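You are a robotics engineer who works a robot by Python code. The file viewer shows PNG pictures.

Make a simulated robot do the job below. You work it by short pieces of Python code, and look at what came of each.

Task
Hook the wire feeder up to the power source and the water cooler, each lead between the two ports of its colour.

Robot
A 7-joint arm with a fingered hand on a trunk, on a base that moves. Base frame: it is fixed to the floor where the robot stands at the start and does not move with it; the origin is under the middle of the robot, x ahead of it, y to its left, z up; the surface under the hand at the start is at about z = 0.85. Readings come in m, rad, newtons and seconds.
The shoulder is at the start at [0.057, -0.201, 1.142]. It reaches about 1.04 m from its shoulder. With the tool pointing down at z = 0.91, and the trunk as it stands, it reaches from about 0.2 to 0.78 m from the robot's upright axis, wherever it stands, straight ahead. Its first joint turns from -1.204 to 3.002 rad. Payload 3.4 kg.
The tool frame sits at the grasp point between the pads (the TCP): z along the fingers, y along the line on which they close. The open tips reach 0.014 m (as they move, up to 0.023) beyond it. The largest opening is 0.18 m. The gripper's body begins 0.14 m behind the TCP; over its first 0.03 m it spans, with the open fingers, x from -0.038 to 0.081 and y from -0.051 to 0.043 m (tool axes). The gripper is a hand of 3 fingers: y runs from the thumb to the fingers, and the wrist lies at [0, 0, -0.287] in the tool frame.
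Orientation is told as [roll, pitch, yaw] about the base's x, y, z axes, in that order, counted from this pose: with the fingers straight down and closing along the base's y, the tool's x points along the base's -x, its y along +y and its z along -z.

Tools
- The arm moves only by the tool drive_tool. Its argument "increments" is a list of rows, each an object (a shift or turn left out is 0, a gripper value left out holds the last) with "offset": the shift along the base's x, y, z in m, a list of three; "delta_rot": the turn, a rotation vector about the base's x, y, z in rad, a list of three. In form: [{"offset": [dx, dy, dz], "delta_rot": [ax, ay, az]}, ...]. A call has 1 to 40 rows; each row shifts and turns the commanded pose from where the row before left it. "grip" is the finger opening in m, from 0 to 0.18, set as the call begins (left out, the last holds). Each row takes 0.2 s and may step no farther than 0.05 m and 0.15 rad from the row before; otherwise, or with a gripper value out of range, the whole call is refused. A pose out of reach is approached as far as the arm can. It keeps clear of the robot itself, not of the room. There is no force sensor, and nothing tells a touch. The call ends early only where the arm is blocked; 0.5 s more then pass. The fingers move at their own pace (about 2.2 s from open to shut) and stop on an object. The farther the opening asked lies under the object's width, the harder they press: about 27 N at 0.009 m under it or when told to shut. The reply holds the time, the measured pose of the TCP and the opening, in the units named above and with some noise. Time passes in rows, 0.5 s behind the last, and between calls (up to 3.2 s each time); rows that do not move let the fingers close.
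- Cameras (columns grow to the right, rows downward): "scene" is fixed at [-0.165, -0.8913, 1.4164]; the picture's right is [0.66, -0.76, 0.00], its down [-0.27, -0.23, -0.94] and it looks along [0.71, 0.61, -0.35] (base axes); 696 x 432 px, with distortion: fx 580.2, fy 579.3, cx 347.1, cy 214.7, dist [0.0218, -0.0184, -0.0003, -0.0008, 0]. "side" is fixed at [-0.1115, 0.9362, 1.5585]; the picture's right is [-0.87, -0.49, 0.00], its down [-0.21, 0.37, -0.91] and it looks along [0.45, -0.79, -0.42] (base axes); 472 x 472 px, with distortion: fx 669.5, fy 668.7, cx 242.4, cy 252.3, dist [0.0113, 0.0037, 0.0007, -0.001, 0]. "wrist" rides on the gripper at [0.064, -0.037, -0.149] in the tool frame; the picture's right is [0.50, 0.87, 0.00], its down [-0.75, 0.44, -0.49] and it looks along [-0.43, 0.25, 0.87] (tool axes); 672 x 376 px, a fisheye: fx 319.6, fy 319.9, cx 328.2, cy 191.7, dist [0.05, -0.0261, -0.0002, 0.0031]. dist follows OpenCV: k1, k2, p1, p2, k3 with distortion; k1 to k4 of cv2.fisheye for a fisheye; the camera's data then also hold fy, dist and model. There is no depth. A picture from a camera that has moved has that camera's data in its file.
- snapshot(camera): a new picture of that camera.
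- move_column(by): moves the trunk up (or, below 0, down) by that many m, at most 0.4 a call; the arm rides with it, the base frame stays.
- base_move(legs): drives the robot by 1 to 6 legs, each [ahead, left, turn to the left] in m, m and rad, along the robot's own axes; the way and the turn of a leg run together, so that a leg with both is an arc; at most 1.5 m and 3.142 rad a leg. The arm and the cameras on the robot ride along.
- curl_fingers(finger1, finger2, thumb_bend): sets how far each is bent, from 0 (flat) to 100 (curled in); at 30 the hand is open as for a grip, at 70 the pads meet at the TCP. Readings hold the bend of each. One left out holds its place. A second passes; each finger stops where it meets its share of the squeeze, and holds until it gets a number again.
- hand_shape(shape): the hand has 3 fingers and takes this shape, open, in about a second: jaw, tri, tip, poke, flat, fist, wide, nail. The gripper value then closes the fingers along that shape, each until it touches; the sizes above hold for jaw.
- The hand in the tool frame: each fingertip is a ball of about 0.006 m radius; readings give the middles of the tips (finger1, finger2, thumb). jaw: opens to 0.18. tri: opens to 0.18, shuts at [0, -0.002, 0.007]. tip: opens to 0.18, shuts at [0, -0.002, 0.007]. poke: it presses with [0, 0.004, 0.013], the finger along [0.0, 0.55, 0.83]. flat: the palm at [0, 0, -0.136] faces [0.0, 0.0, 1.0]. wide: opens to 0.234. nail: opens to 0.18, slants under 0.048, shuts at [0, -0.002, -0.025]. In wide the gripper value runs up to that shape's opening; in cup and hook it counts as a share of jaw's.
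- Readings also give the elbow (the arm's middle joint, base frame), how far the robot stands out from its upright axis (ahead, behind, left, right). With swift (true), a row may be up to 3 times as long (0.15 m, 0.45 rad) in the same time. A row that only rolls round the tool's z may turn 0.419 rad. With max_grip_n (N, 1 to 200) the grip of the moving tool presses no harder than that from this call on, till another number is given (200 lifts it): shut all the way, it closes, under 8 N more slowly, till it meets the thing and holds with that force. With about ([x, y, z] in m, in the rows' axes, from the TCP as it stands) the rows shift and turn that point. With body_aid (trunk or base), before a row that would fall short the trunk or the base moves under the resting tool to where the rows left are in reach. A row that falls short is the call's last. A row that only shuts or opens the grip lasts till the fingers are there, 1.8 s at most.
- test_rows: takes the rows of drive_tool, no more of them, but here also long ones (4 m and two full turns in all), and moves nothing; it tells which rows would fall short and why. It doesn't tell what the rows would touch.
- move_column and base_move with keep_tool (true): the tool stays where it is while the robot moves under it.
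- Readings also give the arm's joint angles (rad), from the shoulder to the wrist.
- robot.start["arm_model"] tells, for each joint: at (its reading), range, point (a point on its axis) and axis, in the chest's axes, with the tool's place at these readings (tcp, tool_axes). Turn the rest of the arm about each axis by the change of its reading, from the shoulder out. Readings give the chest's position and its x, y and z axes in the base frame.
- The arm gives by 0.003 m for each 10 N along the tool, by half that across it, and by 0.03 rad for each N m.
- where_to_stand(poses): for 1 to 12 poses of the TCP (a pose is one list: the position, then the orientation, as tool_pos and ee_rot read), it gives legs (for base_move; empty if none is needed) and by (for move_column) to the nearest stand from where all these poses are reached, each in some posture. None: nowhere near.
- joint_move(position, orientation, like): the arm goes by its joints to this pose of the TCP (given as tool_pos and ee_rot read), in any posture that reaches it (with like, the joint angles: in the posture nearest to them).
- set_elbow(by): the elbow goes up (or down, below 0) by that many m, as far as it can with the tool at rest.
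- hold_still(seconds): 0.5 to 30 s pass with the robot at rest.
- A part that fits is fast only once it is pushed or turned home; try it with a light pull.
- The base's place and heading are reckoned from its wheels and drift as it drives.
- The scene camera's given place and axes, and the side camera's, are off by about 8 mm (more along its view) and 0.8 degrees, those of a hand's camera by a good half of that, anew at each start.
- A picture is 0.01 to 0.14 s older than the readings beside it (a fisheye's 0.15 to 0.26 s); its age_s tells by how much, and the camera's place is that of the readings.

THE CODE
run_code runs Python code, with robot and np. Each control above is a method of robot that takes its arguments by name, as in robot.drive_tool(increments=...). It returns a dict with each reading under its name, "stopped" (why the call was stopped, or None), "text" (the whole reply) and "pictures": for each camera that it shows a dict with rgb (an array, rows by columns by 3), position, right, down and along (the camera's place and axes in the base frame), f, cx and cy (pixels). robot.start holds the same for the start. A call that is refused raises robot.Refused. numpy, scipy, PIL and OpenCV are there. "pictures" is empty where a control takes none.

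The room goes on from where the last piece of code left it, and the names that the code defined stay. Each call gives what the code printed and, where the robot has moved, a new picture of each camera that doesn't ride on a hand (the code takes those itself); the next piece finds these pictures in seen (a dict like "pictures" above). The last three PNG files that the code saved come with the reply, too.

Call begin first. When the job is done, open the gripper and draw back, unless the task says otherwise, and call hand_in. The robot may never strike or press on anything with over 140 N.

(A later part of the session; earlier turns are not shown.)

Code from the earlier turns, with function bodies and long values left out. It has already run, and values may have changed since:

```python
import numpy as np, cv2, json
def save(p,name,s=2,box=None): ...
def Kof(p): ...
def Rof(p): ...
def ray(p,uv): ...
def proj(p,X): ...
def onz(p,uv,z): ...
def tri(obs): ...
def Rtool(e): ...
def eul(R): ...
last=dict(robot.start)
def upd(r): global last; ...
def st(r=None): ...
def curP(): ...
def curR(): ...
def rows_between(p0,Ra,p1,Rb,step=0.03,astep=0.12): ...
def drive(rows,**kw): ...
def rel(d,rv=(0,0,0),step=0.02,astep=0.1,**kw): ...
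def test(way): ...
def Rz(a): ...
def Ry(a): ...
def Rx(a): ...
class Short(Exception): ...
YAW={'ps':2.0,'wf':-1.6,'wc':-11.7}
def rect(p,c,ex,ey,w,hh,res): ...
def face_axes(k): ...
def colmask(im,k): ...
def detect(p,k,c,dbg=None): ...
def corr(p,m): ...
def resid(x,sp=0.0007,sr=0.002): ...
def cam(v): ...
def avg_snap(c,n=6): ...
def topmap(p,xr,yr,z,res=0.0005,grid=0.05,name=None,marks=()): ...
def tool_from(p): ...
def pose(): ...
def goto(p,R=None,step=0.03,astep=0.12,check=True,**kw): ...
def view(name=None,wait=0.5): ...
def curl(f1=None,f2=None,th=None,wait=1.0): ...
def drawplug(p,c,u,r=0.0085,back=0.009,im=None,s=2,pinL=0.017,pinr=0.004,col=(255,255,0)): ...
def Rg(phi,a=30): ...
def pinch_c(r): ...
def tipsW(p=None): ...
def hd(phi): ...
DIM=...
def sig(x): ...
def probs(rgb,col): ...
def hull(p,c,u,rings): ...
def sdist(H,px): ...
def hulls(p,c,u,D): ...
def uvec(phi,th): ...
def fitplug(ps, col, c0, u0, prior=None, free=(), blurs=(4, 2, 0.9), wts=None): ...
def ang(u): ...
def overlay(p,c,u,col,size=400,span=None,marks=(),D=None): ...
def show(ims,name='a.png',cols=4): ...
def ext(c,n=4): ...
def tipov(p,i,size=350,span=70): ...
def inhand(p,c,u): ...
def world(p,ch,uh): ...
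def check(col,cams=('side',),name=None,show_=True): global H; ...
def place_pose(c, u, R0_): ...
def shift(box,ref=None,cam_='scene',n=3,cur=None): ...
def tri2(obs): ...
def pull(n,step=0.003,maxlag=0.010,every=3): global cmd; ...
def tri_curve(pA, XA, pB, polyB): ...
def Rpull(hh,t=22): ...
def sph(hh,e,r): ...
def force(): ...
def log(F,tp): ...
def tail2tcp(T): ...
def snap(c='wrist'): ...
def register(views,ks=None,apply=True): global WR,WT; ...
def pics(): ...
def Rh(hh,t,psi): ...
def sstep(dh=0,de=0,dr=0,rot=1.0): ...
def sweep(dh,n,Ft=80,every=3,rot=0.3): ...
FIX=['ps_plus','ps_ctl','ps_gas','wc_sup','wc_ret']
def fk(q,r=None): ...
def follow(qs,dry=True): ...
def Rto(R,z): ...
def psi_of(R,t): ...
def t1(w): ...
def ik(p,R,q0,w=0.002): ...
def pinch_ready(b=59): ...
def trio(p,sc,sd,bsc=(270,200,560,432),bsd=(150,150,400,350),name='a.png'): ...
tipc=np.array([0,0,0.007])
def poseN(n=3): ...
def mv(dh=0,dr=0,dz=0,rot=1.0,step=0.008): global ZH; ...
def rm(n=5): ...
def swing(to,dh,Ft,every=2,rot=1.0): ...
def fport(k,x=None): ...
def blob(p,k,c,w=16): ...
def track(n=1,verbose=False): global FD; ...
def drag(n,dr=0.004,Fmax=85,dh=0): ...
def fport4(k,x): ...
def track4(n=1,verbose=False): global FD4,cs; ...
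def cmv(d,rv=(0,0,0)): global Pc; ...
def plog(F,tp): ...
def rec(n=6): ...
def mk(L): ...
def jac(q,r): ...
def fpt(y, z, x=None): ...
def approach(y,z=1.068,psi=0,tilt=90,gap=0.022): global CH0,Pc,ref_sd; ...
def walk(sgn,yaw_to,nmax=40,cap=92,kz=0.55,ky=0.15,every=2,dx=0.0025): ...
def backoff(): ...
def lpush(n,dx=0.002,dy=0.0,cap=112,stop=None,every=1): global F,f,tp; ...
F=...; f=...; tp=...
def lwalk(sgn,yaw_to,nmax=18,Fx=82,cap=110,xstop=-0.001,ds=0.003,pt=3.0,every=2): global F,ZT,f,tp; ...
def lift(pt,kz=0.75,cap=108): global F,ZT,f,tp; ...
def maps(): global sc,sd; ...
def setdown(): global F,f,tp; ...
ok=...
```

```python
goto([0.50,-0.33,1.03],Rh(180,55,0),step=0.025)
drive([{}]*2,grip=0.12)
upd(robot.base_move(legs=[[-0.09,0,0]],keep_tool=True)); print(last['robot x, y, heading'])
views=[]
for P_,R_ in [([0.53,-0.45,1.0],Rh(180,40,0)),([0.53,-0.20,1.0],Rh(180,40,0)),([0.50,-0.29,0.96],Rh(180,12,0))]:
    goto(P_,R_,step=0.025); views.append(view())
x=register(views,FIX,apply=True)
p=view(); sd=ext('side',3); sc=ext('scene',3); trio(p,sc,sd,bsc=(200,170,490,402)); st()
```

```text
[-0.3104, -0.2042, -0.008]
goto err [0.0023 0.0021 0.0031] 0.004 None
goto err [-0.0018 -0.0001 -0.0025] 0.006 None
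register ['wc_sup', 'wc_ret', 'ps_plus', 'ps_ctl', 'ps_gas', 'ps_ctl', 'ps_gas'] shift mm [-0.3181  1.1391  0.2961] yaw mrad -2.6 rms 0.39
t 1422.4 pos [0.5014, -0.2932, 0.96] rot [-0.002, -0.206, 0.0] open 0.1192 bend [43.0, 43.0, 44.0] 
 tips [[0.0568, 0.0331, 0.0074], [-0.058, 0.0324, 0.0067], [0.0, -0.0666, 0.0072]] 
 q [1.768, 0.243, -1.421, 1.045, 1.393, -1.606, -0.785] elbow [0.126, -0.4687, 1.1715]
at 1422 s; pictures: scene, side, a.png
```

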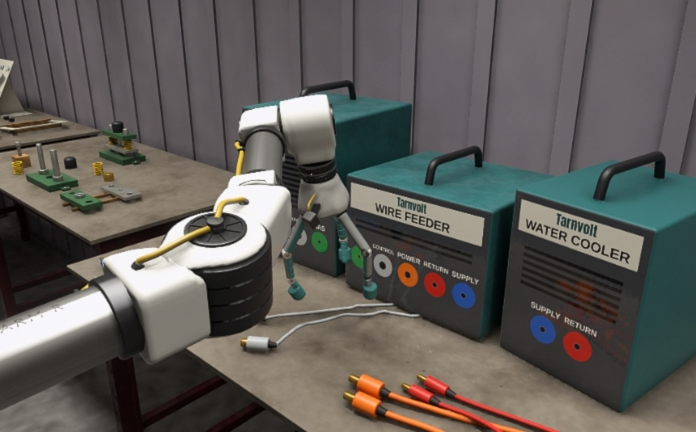

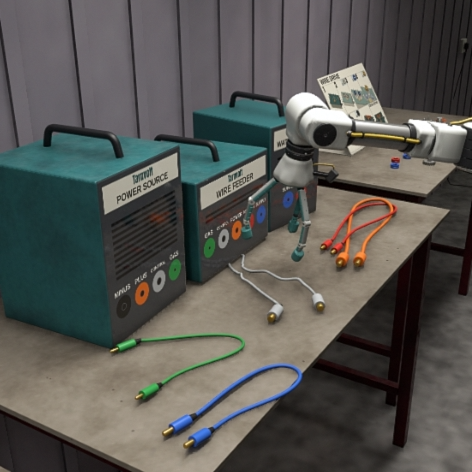

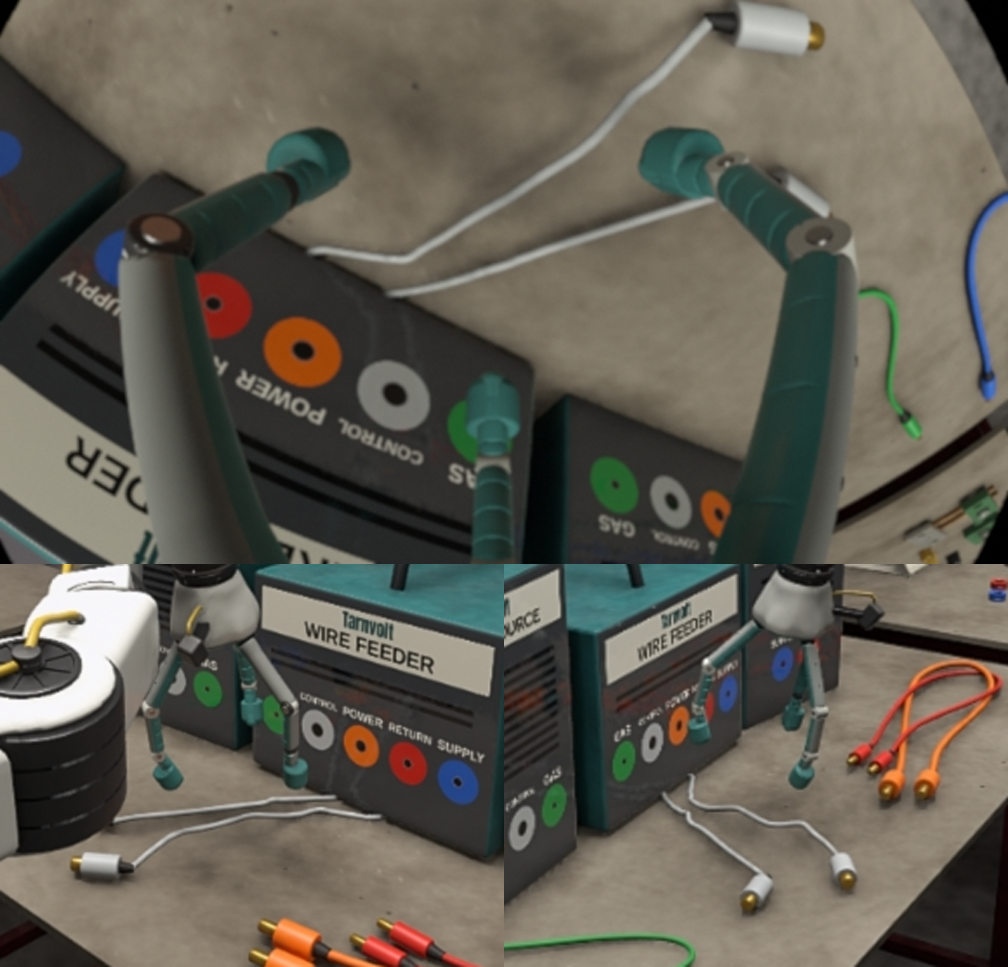

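```python
wp=np.array([(310,252),(355,255),(405,260),(440,238),(490,210),(540,180),(565,165),(590,148),(607,126),(625,103),(665,70),(708,22)])/1.5
sdp=(np.array([(692,775),(691,805),(715,808),(740,807),(768,823),(805,824),(836,853)])-[504,564])/2.016+[150,150]-0.25
scp=(np.array([(380,817),(340,814),(322,810),(290,815),(255,816),(215,826),(170,832),(135,866)])-[0,564])/1.738+[200,170]-0.2
XA=[onz(p,u,0.86) for u in wp]
for a,b in zip(tri_curve(p,XA,sd,sdp),tri_curve(p,XA,sc,scp)): print(a[0].round(4),a[1],b[0].round(4),b[1])
```

```text
[ 0.6391 -0.3664  0.855 ] 0.7 [ 0.6425 -0.367   0.8515] 0.1
[ 0.622  -0.3371  0.856 ] 0.1 [ 0.6274 -0.3374  0.85  ] 0.3
[ 0.6047 -0.3065  0.858 ] 0.1 [ 0.6113 -0.3058  0.85  ] 0.1
[ 0.5786 -0.2942  0.855 ] 0.1 [ 0.5786 -0.2942  0.855 ] 0.2
[ 0.5355 -0.2809  0.87  ] 0.1 [ 0.537  -0.2804  0.8675] 0.1
[ 0.5033 -0.269   0.874 ] 0.2 [ 0.5054 -0.2677  0.869 ] 0.2
[ 0.4892 -0.263   0.8735] 0.1 [ 0.4907 -0.2619  0.8695] 0.2
[ 0.4741 -0.2584  0.875 ] 0.1 [ 0.4745 -0.258   0.8735] 0.3
[ 0.4594 -0.2592  0.8775] 0.1 [ 0.4588 -0.2599  0.88  ] 0.2
[ 0.4447 -0.26    0.8805] 0.0 [ 0.4436 -0.2618  0.8865] 0.1
[ 0.4214 -0.2538  0.878 ] 0.2 [ 0.4211 -0.2554  0.883 ] 0.1
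[ 0.3907 -0.2471  0.864 ] 0.7 [ 0.3908 -0.2478  0.866 ] 0.4
at 1422 s; pictures: none, as the robot has not moved
```

```python
E=np.array([0.641,-0.366,0.853])
drive([{}]*2,grip=0.04)
R=Rh(176,3,0); C=np.array([0.452,-0.257,0.862])
print(t1([(C-R@tipc+[0,0,0.05],R),(C-R@tipc,R)]))
goto(C-R@tipc+[0,0,0.05],R,step=0.015); goto(C-R@tipc+[0,0,0.003],R,step=0.008); goto(C-R@tipc,R,step=0.005)
p1=view()
drive([{}]*3,grip=0.0)
p2=view()
way=[(sph(156,12,0.225),Rh(165,15,10)),(sph(166,18,0.235),Rh(172,35,20)),(sph(174,22,0.243),Rh(176,55,33))]
print(t1(way))
for w in way: goto(*w,step=0.008,astep=0.08)
p=view('now'); sd=ext('side',2); sc=ext('scene',2); trio(p,sc,sd,bsc=(200,170,490,402)); st(); show([p1['rgb'],p2['rgb']],'b.png',2)
```

```text
every row is in reach
goto err [-0.0035  0.001  -0.0015] 0.004 None
every row is in reach
t 1437.8 pos [0.4166, -0.346, 0.9427] rot [-0.667, -0.755, 0.783] open 0.0 bend [70.0, 70.0, 71.0] 
 tips [[0.0045, 0.0044, 0.0069], [-0.0025, 0.0048, 0.0069], [0.0005, -0.0007, 0.0063]] 
 q [1.618, 0.798, -1.723, 2.145, 0.429, -1.375, -0.545] elbow [0.0331, -0.6581, 1.1108]
at 1439 s; pictures: scene, side, a.png, b.png
```

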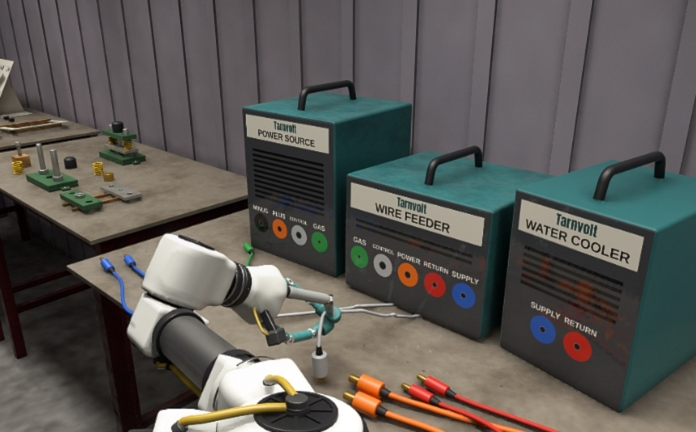

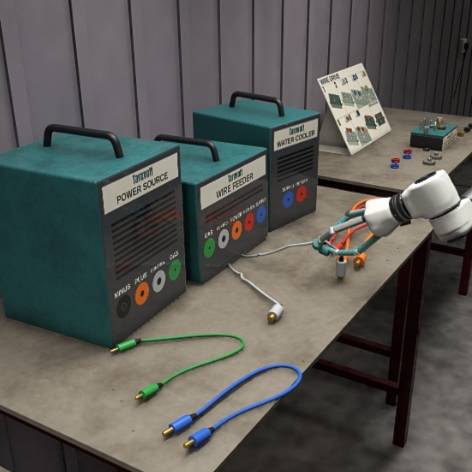

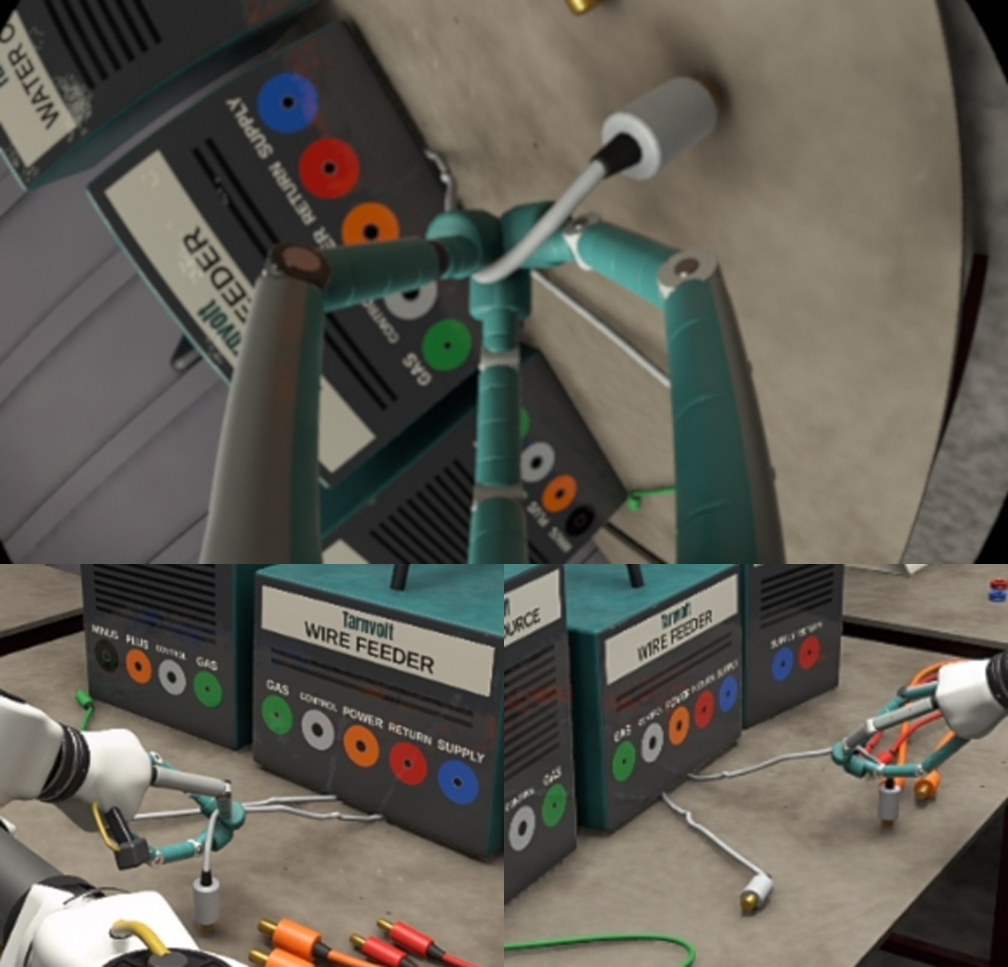

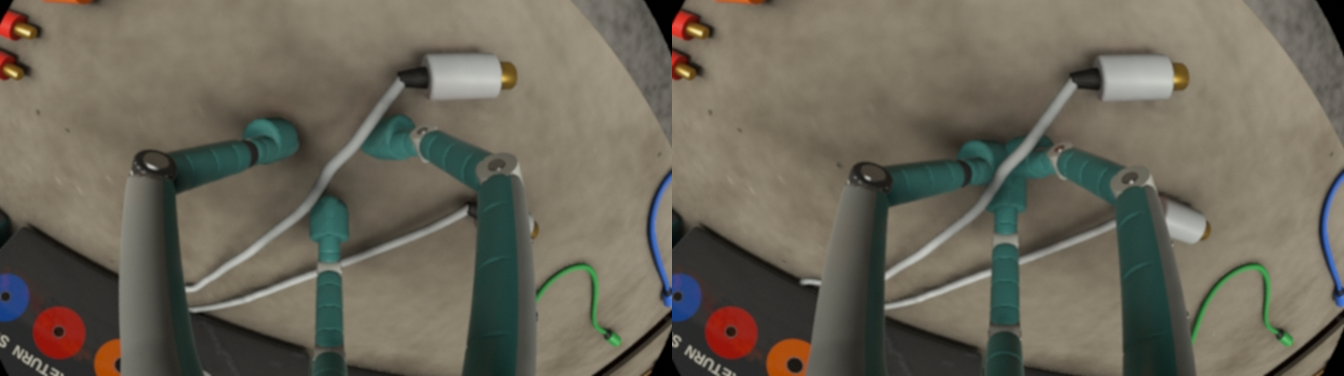

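```python
h=176; r_=0.250
goto(sph(174,22,r_),Rh(h,55,33),step=0.004)
for psi in [-30,-90,-150]: goto(sph(174,22,r_),Rh(h,55,psi),step=0.008,astep=0.1)
p1=view()
upd(robot.set_elbow(by=0.12)); print(last['elbow'])
way=[(sph(175,16,r_),Rh(h,60,-150)),(sph(176,10.5,r_),Rh(h,64,-150)),(sph(h,6.5,r_),Rh(h,66,-150))]
print(t1(way))
for w in way: goto(*w,step=0.008,astep=0.08)
p=view('now'); sd=ext('side',2); sc=ext('scene',2); trio(p,sc,sd,bsc=(200,170,490,402)); st(); save(p1,'b.png',1)
```

```text
[0.0294, -0.6456, 1.032]
every row is in reach
t 1459.3 pos [0.3943, -0.3528, 0.8824] rot [0.843, 0.906, -2.25] open 0.0 bend [77.0, 79.0, 72.0] 
 tips [[-0.0091, -0.0173, -0.0005], [0.0282, 0.0003, -0.0045], [-0.0005, 0.0137, 0.001]] 
 q [1.1, 0.81, -1.468, 2.138, -0.11, -1.375, 2.59] elbow [-0.0185, -0.6671, 0.9822]
at 1459 s; pictures: scene, side, a.png, b.png
```

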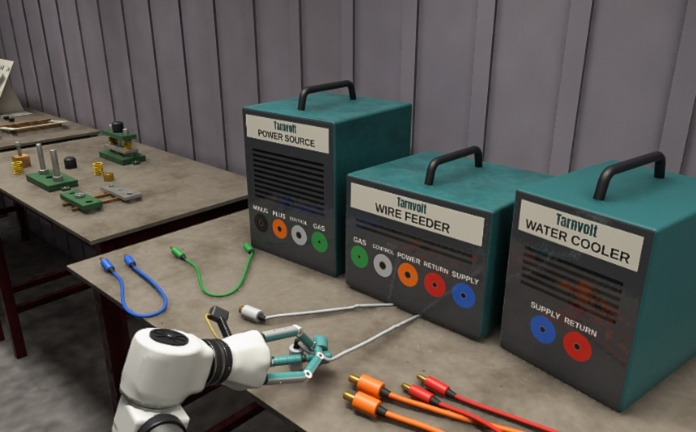

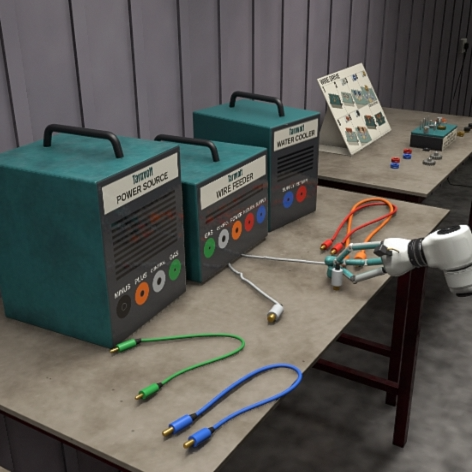

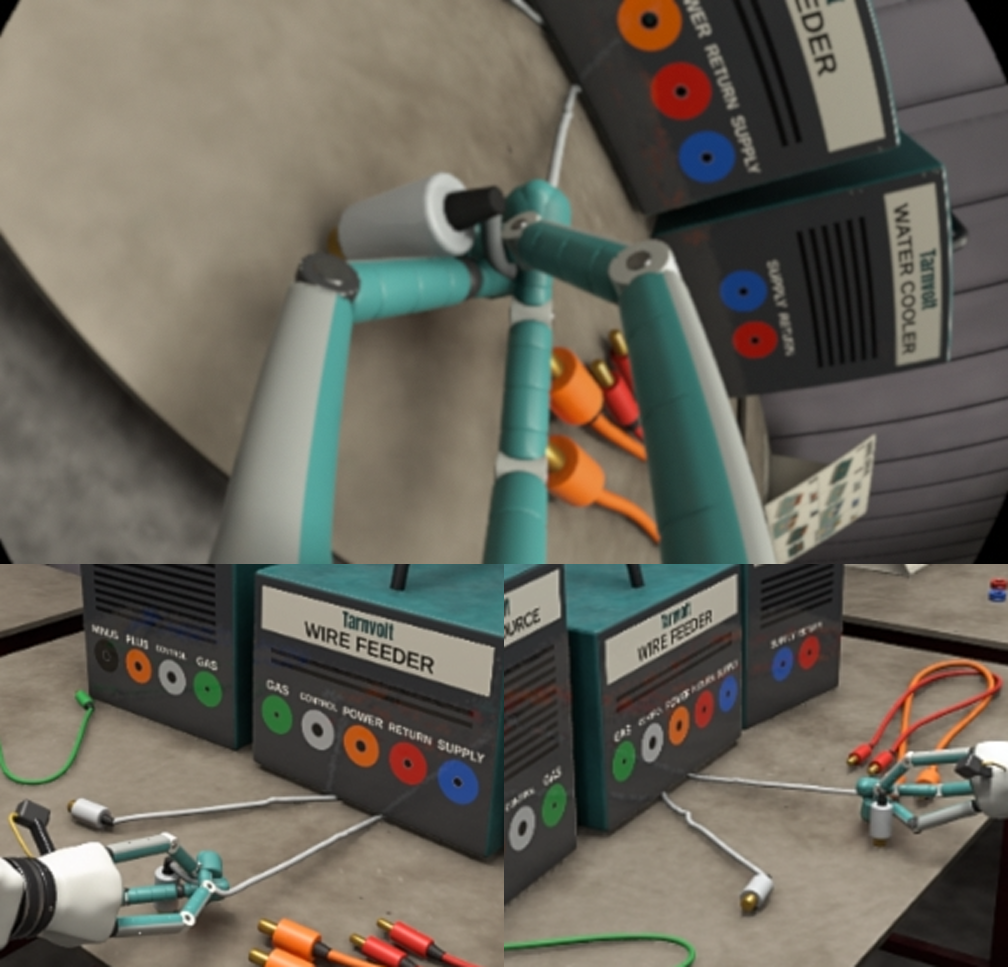

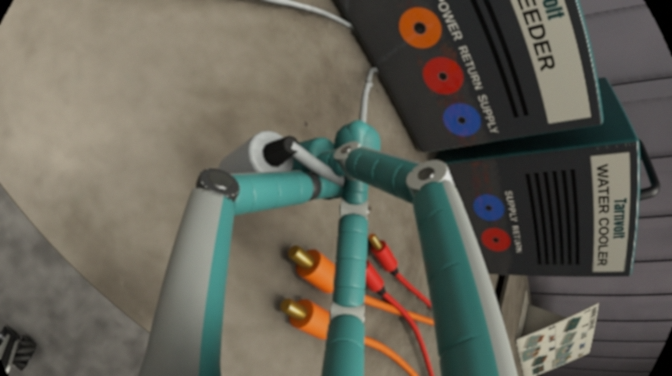

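```python
tp,tR=poseN(4)
d=tp-E; S=dict(h=np.degrees(np.arctan2(d[1],d[0]))%360,r=np.linalg.norm(d)); S['e']=np.degrees(np.arcsin(d[2]/S['r'])); ZH=d[2]; OFF=np.zeros(3)
CH0=np.array(last['chest position']); print(S, track4(2)*[1000,1000,1,1])
def drag(n,dr=0.004,Fmax=88,dh=0,xstop=-0.075):
    for i in range(n):
        F,tp=mv(dh=dh,dr=dr); f=track4(1)
        print('rc%.0f rm%.1f F%.0f'%(S['r']*1000,np.linalg.norm(tp-E)*1000,np.linalg.norm(F)),F.round().astype(int),'chest',((np.array(last['chest position'])-CH0)*1000).round().astype(int),'feeder',(f*[1000,1000,1,1]).round(1))
        if np.linalg.norm(F)>Fmax: print('force cap'); mv(dr=-0.005); return False
        if abs(f[2])>4 or abs(f[1])>0.015 or f[0]<xstop: print('yaw/x'); return False
    return True
drag(11)
p=view('now'); sd=ext('side',2); sc=ext('scene',2); trio(p,sc,sd,bsc=(200,170,490,402)); st()
```

```text
{'h': np.float64(176.3420954721442), 'r': np.float64(0.2501585207735906), 'e': np.float64(6.646743702983108)} [-10.9899  -3.1004   0.4324   0.0654]
rc254 rm252.2 F9 [-8 -3 -4] chest [2 1 0] feeder [-11.   -3.1   0.4   0.1]
rc258 rm253.4 F20 [-19  -4  -5] chest [2 1 1] feeder [-11.   -3.1   0.5   0.1]
rc262 rm254.4 F30 [-29  -1  -6] chest [3 1 0] feeder [-11.   -3.1   0.4   0.1]
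rc266 rm257.1 F40 [-36   2 -16] chest [ 7  0 -1] feeder [-10.9  -3.1   0.5   0. ]
rc270 rm258.1 F46 [-46   0  -9] chest [ 5 -1 -1] feeder [-11.   -3.1   0.4   0. ]
rc274 rm261.7 F47 [-47   0  -8] chest [ 5 -1 -1] feeder [-10.9  -3.1   0.4   0. ]
rc278 rm265.1 F51 [-50  -3  -9] chest [ 5 -1 -1] feeder [-10.9  -3.    0.4   0. ]
rc282 rm268.7 F59 [-54  -6 -22] chest [6 0 0] feeder [-11.   -3.1   0.4   0. ]
rc286 rm272.3 F56 [-54  -7 -14] chest [ 6  0 -1] feeder [-11.   -3.    0.4   0. ]
rc290 rm274.6 F61 [-59 -11 -11] chest [8 0 0] feeder [-10.9  -3.    0.4   0. ]
rc294 rm279.1 F60 [-57 -12 -11] chest [8 0 0] feeder [-11.   -3.    0.4   0. ]
t 1467.2 pos [0.3649, -0.3488, 0.8802] rot [0.85, 0.912, -2.238] open 0.0 bend [77.0, 80.0, 70.0] 
 tips [[-0.0089, -0.0197, -0.0013], [0.0291, -0.0014, -0.0063], [-0.0001, 0.0122, 0.0027]] 
 q [1.077, 0.84, -1.497, 2.231, -0.164, -1.436, 2.615] elbow [-0.0263, -0.6719, 0.9811]
at 1467 s; pictures: scene, side, a.png
```

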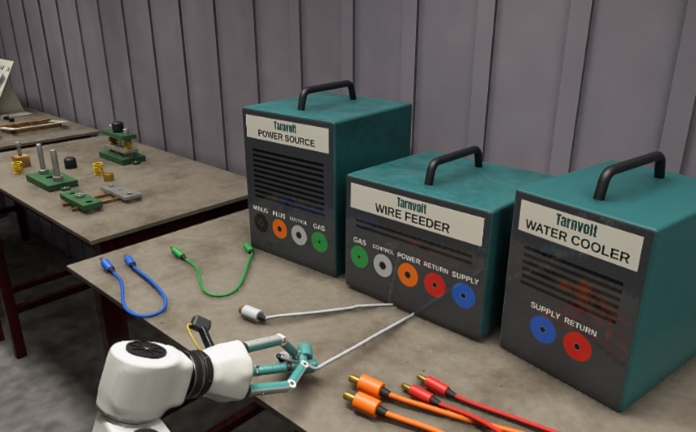

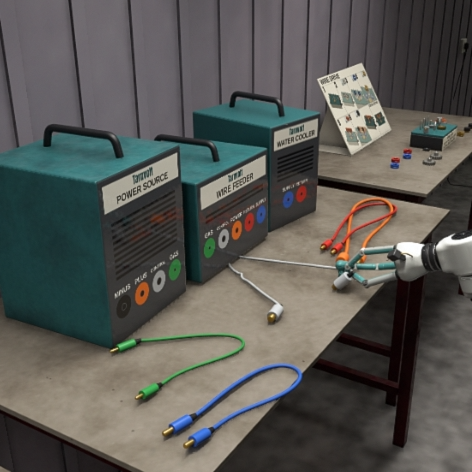

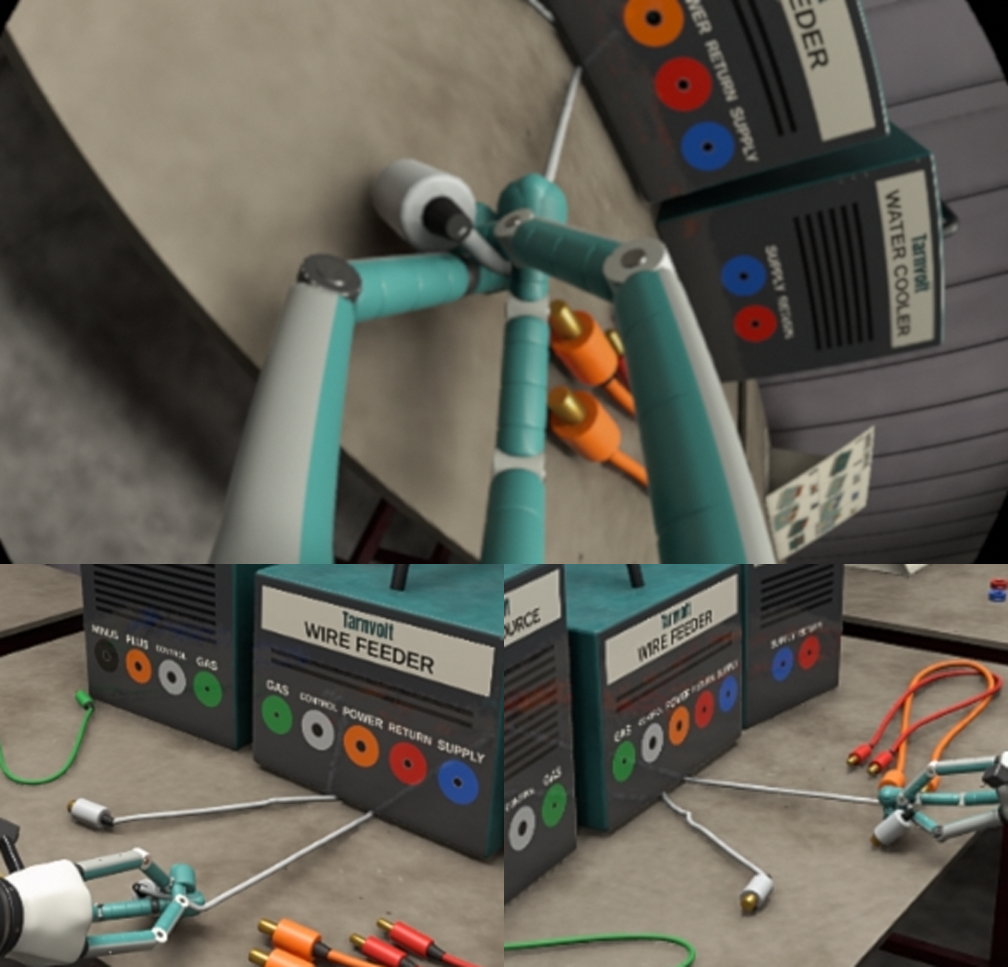

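```python
drag(10)
p=view('now'); sd=ext('side',2); sc=ext('scene',2); trio(p,sc,sd,bsc=(200,170,490,402)); st()
```

```text
rc298 rm284.5 F51 [-51  -2  -6] chest [8 1 0] feeder [-11.   -3.    0.4   0. ]
rc302 rm286.0 F62 [-61  -6  -9] chest [8 1 0] feeder [-11.   -3.1   0.4   0. ]
rc306 rm290.9 F58 [-57  -5 -10] chest [8 1 0] feeder [-11.   -3.1   0.4   0. ]
rc310 rm294.2 F64 [-62 -10 -15] chest [ 8  2 -1] feeder [-11.   -3.1   0.4   0. ]
rc314 rm297.1 F68 [-66  -8 -16] chest [ 8  2 -1] feeder [-11.   -3.1   0.4   0. ]
rc318 rm302.5 F62 [-59 -13 -10] chest [ 8  2 -1] feeder [-11.   -3.1   0.4   0. ]
rc322 rm306.8 F60 [-58 -10 -10] chest [ 8  2 -1] feeder [-11.   -3.1   0.4  -0. ]
rc326 rm309.9 F61 [-60 -11  -5] chest [8 2 0] feeder [-11.   -3.1   0.4  -0. ]
rc330 rm313.3 F68 [-65 -18 -12] chest [8 3 0] feeder [-11.   -3.2   0.4  -0. ]
rc334 rm315.4 F78 [-73 -20 -19] chest [9 1 0] feeder [-11.1  -3.4   0.5  -0. ]
t 1474.6 pos [0.3264, -0.3464, 0.8797] rot [0.856, 0.915, -2.231] open 0.0 bend [77.0, 80.0, 70.0] 
 tips [[-0.0081, -0.0208, -0.0004], [0.0299, -0.0038, -0.0059], [0.0004, 0.0098, 0.0039]] 
 q [1.033, 0.859, -1.522, 2.323, -0.229, -1.508, 2.627] elbow [-0.0379, -0.6779, 0.9726]
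at 1475 s; pictures: scene, side, a.png
```

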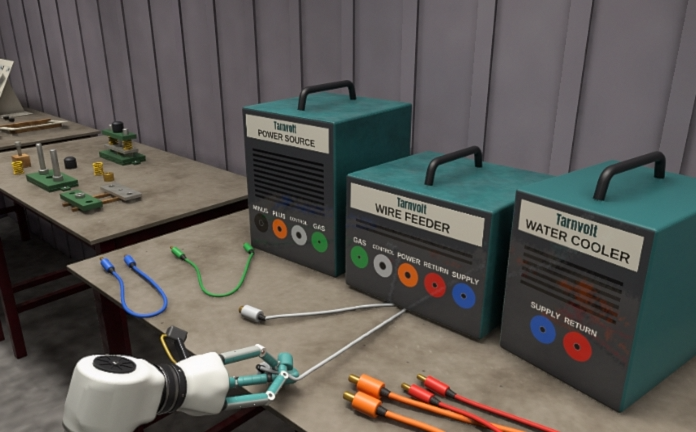

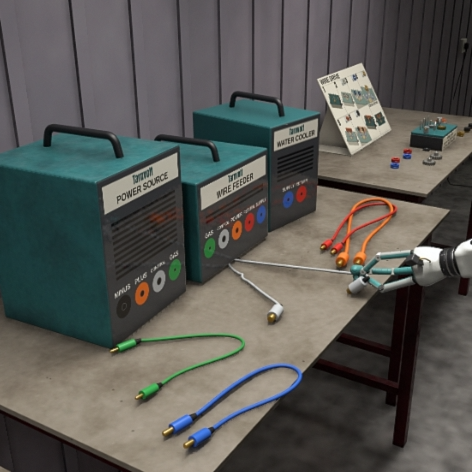

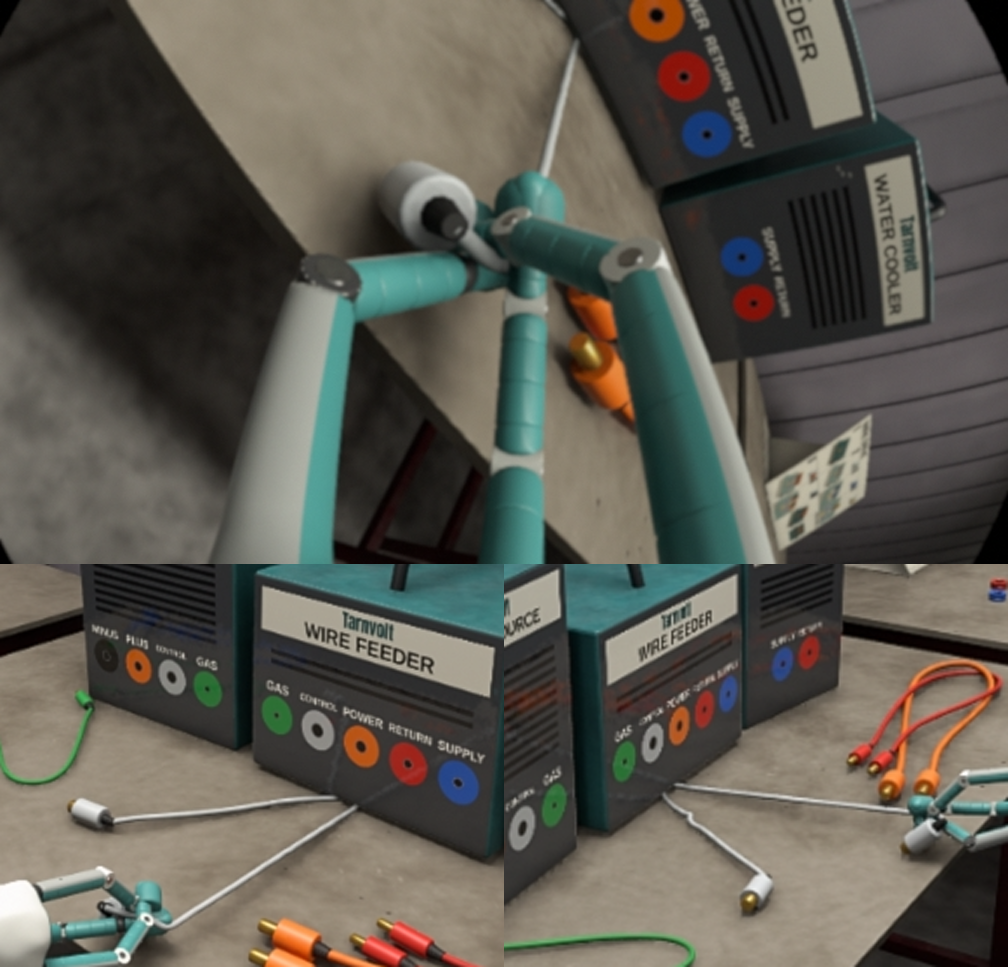

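```python
print(S)
F,tp=force(); print(F.round())
drag(8,dr=0.003)
p=view('now'); sd=ext('side',2); sc=ext('scene',2); trio(p,sc,sd,bsc=(200,170,490,402)); st()
```

```text
{'h': np.float64(176.3420954721442), 'r': np.float64(0.33415852077359065), 'e': np.float64(4.970981326964484)}
[-73. -20. -19.]
rc337 rm317.4 F75 [-73 -15  -6] chest [10  1  0] feeder [-11.2  -3.7   0.6  -0. ]
rc340 rm322.2 F72 [-69 -19 -13] chest [10  1  0] feeder [-11.7  -4.3   0.8  -0. ]
rc343 rm326.8 F67 [-63 -18 -13] chest [ 6  2 -1] feeder [-12.3  -5.2   0.9  -0. ]
rc346 rm328.4 F72 [-68 -17 -15] chest [ 7  2 -1] feeder [-12.5  -5.4   1.   -0. ]
rc349 rm330.7 F75 [-71 -23 -13] chest [ 7  2 -1] feeder [-12.7  -5.9   1.1  -0. ]
rc352 rm336.9 F63 [-58 -24  -8] chest [ 6  3 -1] feeder [-12.8  -6.4   1.1  -0.1]
rc355 rm339.0 F64 [-60 -20  -5] chest [ 6  3 -1] feeder [-13.   -6.5   1.2  -0. ]
rc358 rm340.7 F71 [-67 -22 -11] chest [ 6  3 -1] feeder [-13.2  -6.9   1.2  -0. ]
t 1480.7 pos [0.3038, -0.342, 0.8804] rot [0.853, 0.913, -2.229] open 0.0 bend [77.0, 80.0, 70.0] 
 tips [[-0.0077, -0.0207, -0.001], [0.0299, -0.0038, -0.0059], [-0.0001, 0.0099, 0.0049]] 
 q [1.011, 0.864, -1.545, 2.377, -0.265, -1.559, 2.632] elbow [-0.0433, -0.68, 0.965]
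at 1481 s; pictures: scene, side, a.png
```

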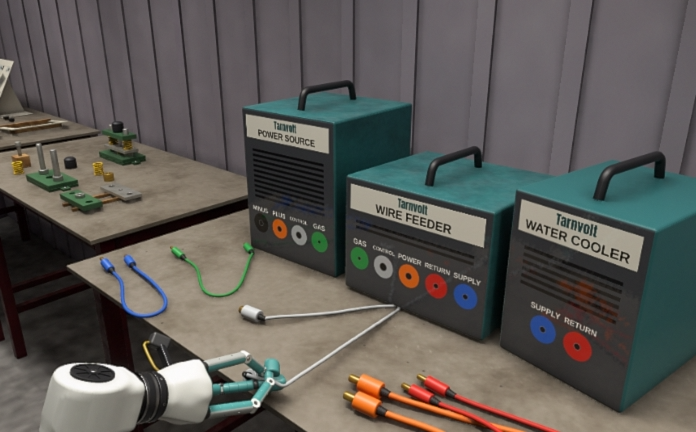

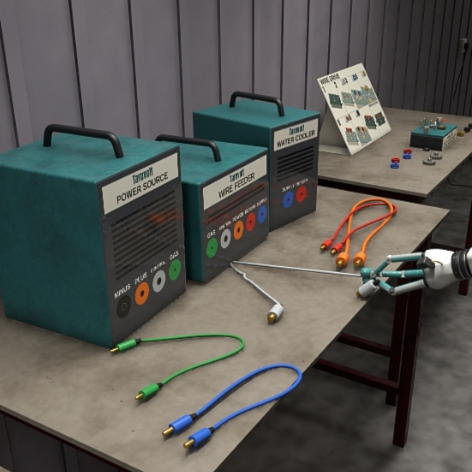

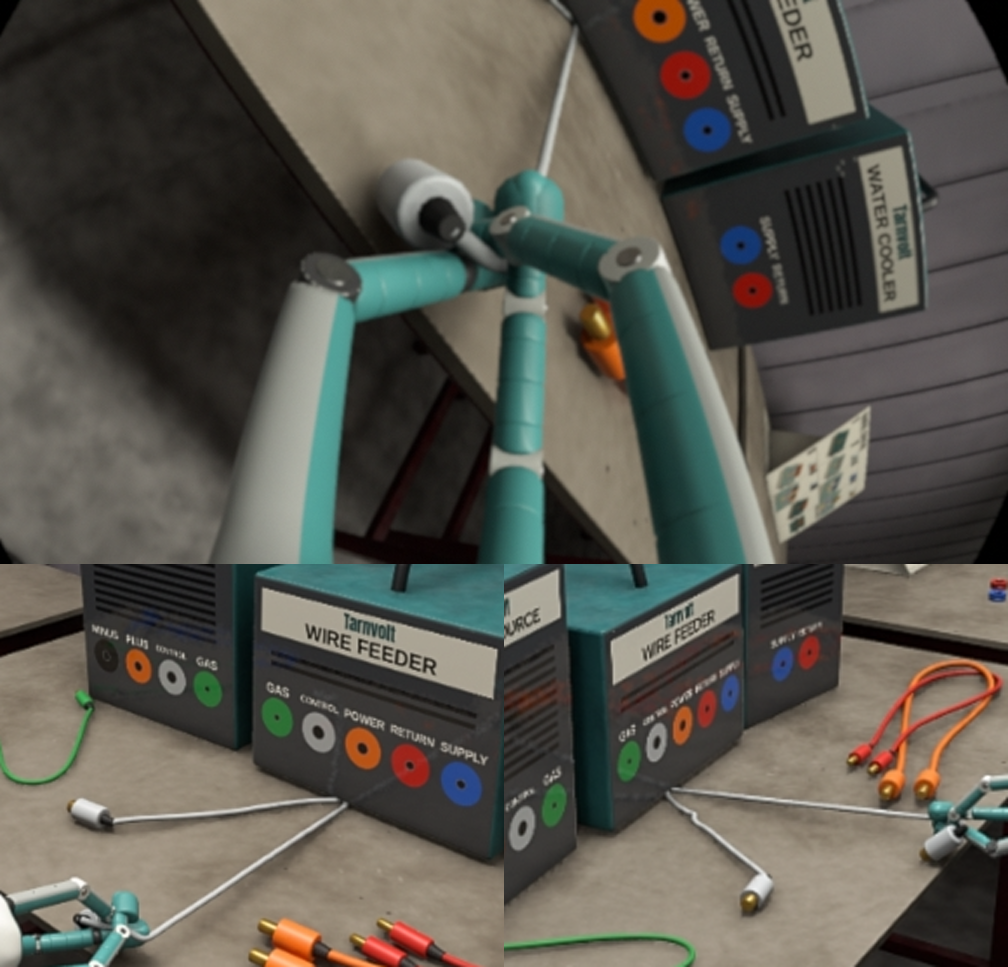

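```python
for i in range(14):
    F,tp=mv(dh=-0.7,dr=0.003); f=track4(1)
    print('rc%.0f rm%.1f F%.0f'%(S['r']*1000,np.linalg.norm(tp-E)*1000,np.linalg.norm(F)),F.round().astype(int),'feeder',(f*[1000,1000,1,1]).round(1))
    if np.linalg.norm(F)>88: mv(dr=-0.005); print('cap'); break
    if np.linalg.norm(F)<30 or f[0]<-0.035: break
p=view('now'); sd=ext('side',2); sc=ext('scene',2); trio(p,sc,sd,bsc=(200,200,490,432)); st()
```

```text
rc361 rm344.7 F63 [-62 -11  -8] feeder [-13.7  -7.7   1.4  -0. ]
rc364 rm346.9 F69 [-66 -14 -12] feeder [-13.8  -8.1   1.5  -0.1]
rc367 rm348.9 F70 [-68 -11  -7] feeder [-13.8  -8.4   1.6  -0.1]
rc370 rm351.4 F78 [-74 -11 -22] feeder [-14.1  -8.9   1.7  -0.1]
rc373 rm358.2 F62 [-59 -12 -14] feeder [-14.5  -9.5   1.8  -0.1]
rc376 rm359.8 F65 [-63 -14  -8] feeder [-14.5  -9.6   1.9  -0.1]
rc379 rm360.3 F75 [-73 -14  -9] feeder [-14.5  -9.6   1.9  -0.1]
rc382 rm367.8 F58 [-56 -10 -10] feeder [-15.  -10.4   2.   -0.1]
rc385 rm367.9 F65 [-64  -4  -4] feeder [-15.  -10.3   2.   -0.1]
rc388 rm371.1 F69 [-67  -6 -14] feeder [-15.1 -10.6   2.1  -0.1]
rc391 rm398.2 F28 [27 -4  6] feeder [-15.3 -10.7   2.1  -1.1]
t 1491.9 pos [0.2542, -0.2897, 0.8819] rot [0.843, 0.914, -2.395] open 0.0 bend [79.0, 81.0, 73.0] 
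 tips [[-0.014, -0.0222, -0.0052], [0.0306, -0.0024, -0.0087], [0.0001, 0.0176, 0.0006]] 
 q [0.709, 0.469, -1.314, 2.313, -0.501, -1.887, 2.37] elbow [-0.0538, -0.5534, 0.8468]
at 1492 s; pictures: scene, side, a.png
```

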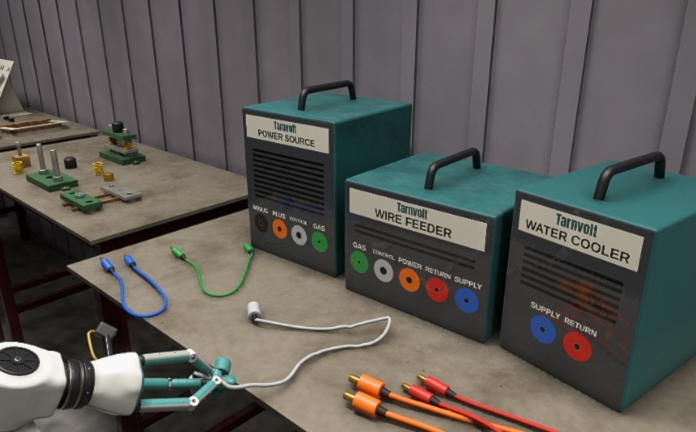

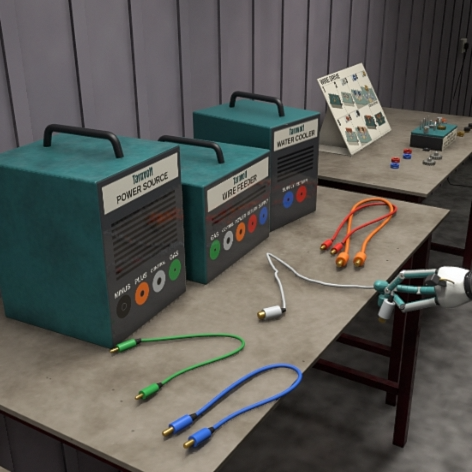

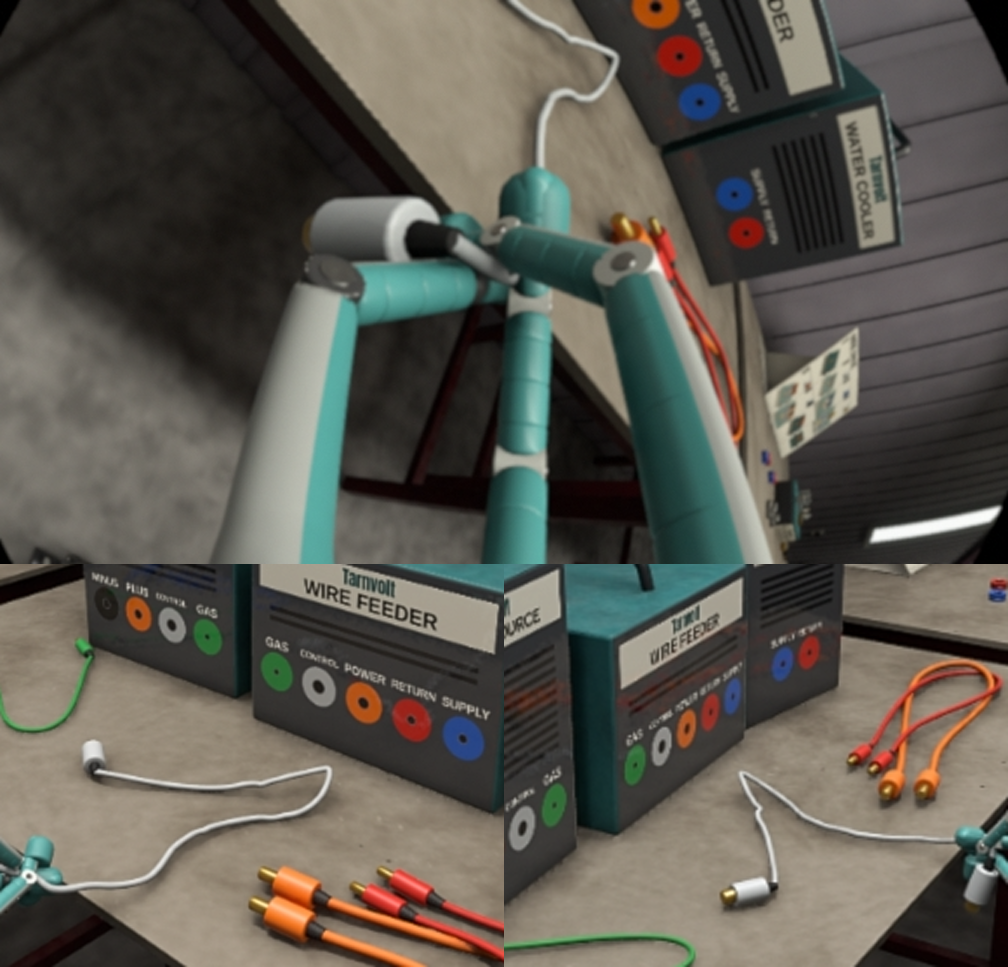

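```python
rel([0.0,0,0.04],step=0.01)
upd(robot.set_elbow(by=0.2)); print(last['elbow'])
way=[([0.33,-0.30,0.94],Rh(176,55,-150)),([0.41,-0.31,0.935],Rh(178,42,-150)),([0.39,-0.31,0.897],Rh(178,42,-150))]
print(t1(way))
for w in way: goto(*w,step=0.012,astep=0.08)
ims=[]
for g in [0.012,0.025,0.04,0.06]:
    drive([{}]*3,grip=g); p=view(); ims.append(p['rgb'][20:320,160:500])
sd=ext('side',2); sc=ext('scene',2); trio(p,sc,sd,bsc=(200,200,490,432)); show(ims,'b.png',4); st()
```

```text
[-0.0055, -0.5566, 0.8817]
every row is in reach
goto err [ 0.0001 -0.0005  0.003 ] 0.006 None
goto err [-0.0011  0.0001 -0.0031] 0.002 None
goto err [0.0009 0.0021 0.0024] 0.002 None
t 1508.5 pos [0.3915, -0.3118, 0.8994] rot [0.423, 0.621, -2.514] open 0.0591 bend [57.0, 57.0, 57.0] 
 tips [[0.0311, 0.0185, 0.0072], [-0.0309, 0.0174, 0.0064], [0.0003, -0.0353, 0.0071]] 
 q [1.016, 0.508, -0.958, 2.066, 0.407, -1.731, 2.119] elbow [0.0259, -0.5725, 0.9368]
at 1509 s; pictures: scene, side, a.png, b.png
```

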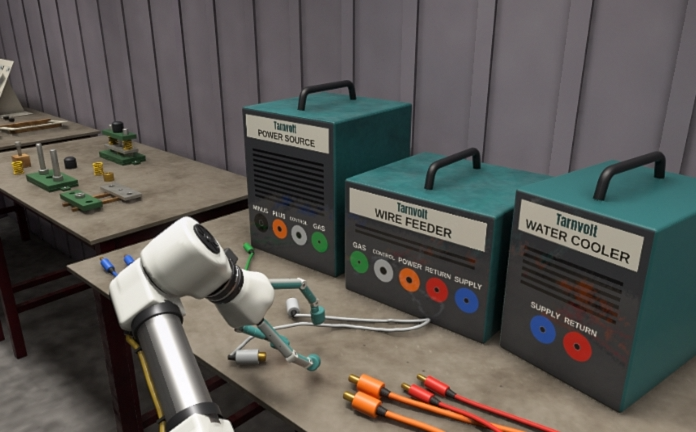

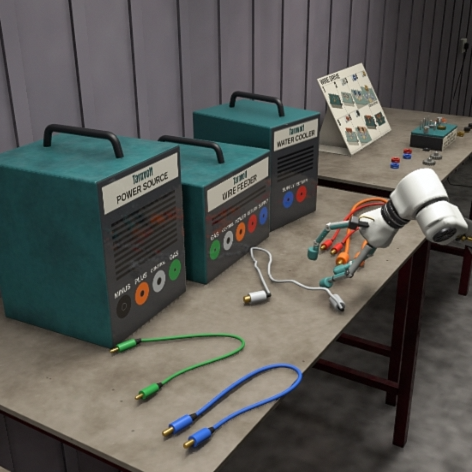

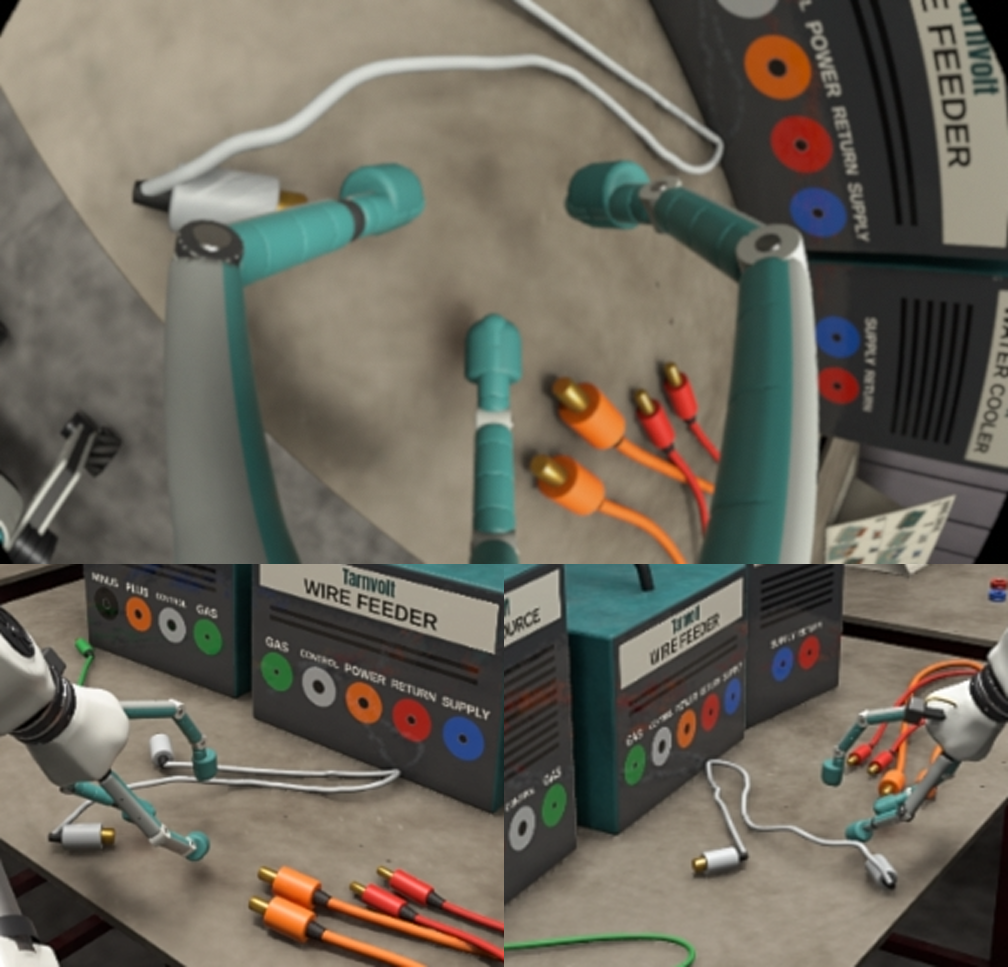

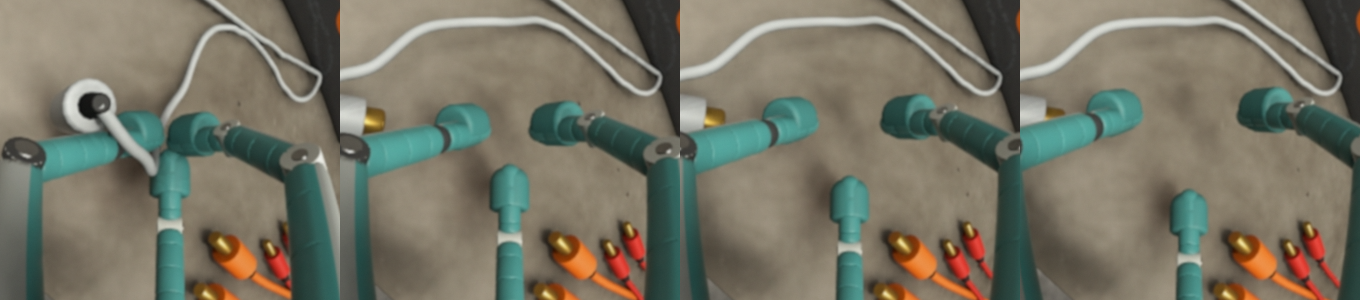

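```python
way=[([0.40,-0.32,0.98],Rh(178,40,-150)),([0.42,-0.32,1.0],Rh(178,35,-60)),([0.44,-0.30,1.0],Rg(0,30))]
print(t1(way))
for w in way: goto(*w,step=0.02,astep=0.14)
upd(robot.set_elbow(by=0.15)); st()
upd(robot.base_move(legs=[[0.17,0.17,0.008]],keep_tool=True)); print(last['robot x, y, heading'],last['stands out']); st()
print(DIM,YAW)
```

```text
every row is in reach
t 1517.6 pos [0.4407, -0.3034, 0.9992] rot [-0.277, -0.444, 0.592] open 0.0591 bend [57.0, 57.0, 57.0] 
 tips [[0.0311, 0.0185, 0.0072], [-0.0309, 0.0174, 0.0064], [0.0003, -0.0353, 0.0071]] 
 q [2.185, 0.529, -2.016, 1.778, 1.442, -1.126, -0.82] elbow [0.0525, -0.5795, 1.2935]
[-0.1385, -0.0326, 0.008] [0.613, 0.287, 0.257, 0.628]
t 1522.9 pos [0.4421, -0.3021, 0.9986] rot [-0.278, -0.445, 0.595] open 0.0591 bend [57.0, 57.0, 57.0] 
 tips [[0.0311, 0.0185, 0.0072], [-0.0309, 0.0174, 0.0064], [0.0003, -0.0353, 0.0071]] 
 q [2.386, 1.18, -2.089, 2.375, 1.351, -1.278, -0.888] elbow [0.0593, -0.5775, 1.2409]
{'green': {'r': 0.008, 'L': 0.0378, 'pr': 0.0027, 'pL': 0.0155}, 'red': {'r': 0.009, 'L': 0.037, 'pr': 0.0039, 'pL': 0.018}, 'blue': {'r': 0.009, 'L': 0.037, 'pr': 0.0039, 'pL': 0.018}, 'grey': {'r': 0.012, 'L': 0.036, 'pr': 0.0072, 'pL': 0.013}, 'orange': {'r': 0.013, 'L': 0.037, 'pr': 0.0052, 'pL': 0.02}} {'ps': 2.0, 'wf': -1.6, 'wc': -11.7}
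at 1523 s; pictures: scene, side
```

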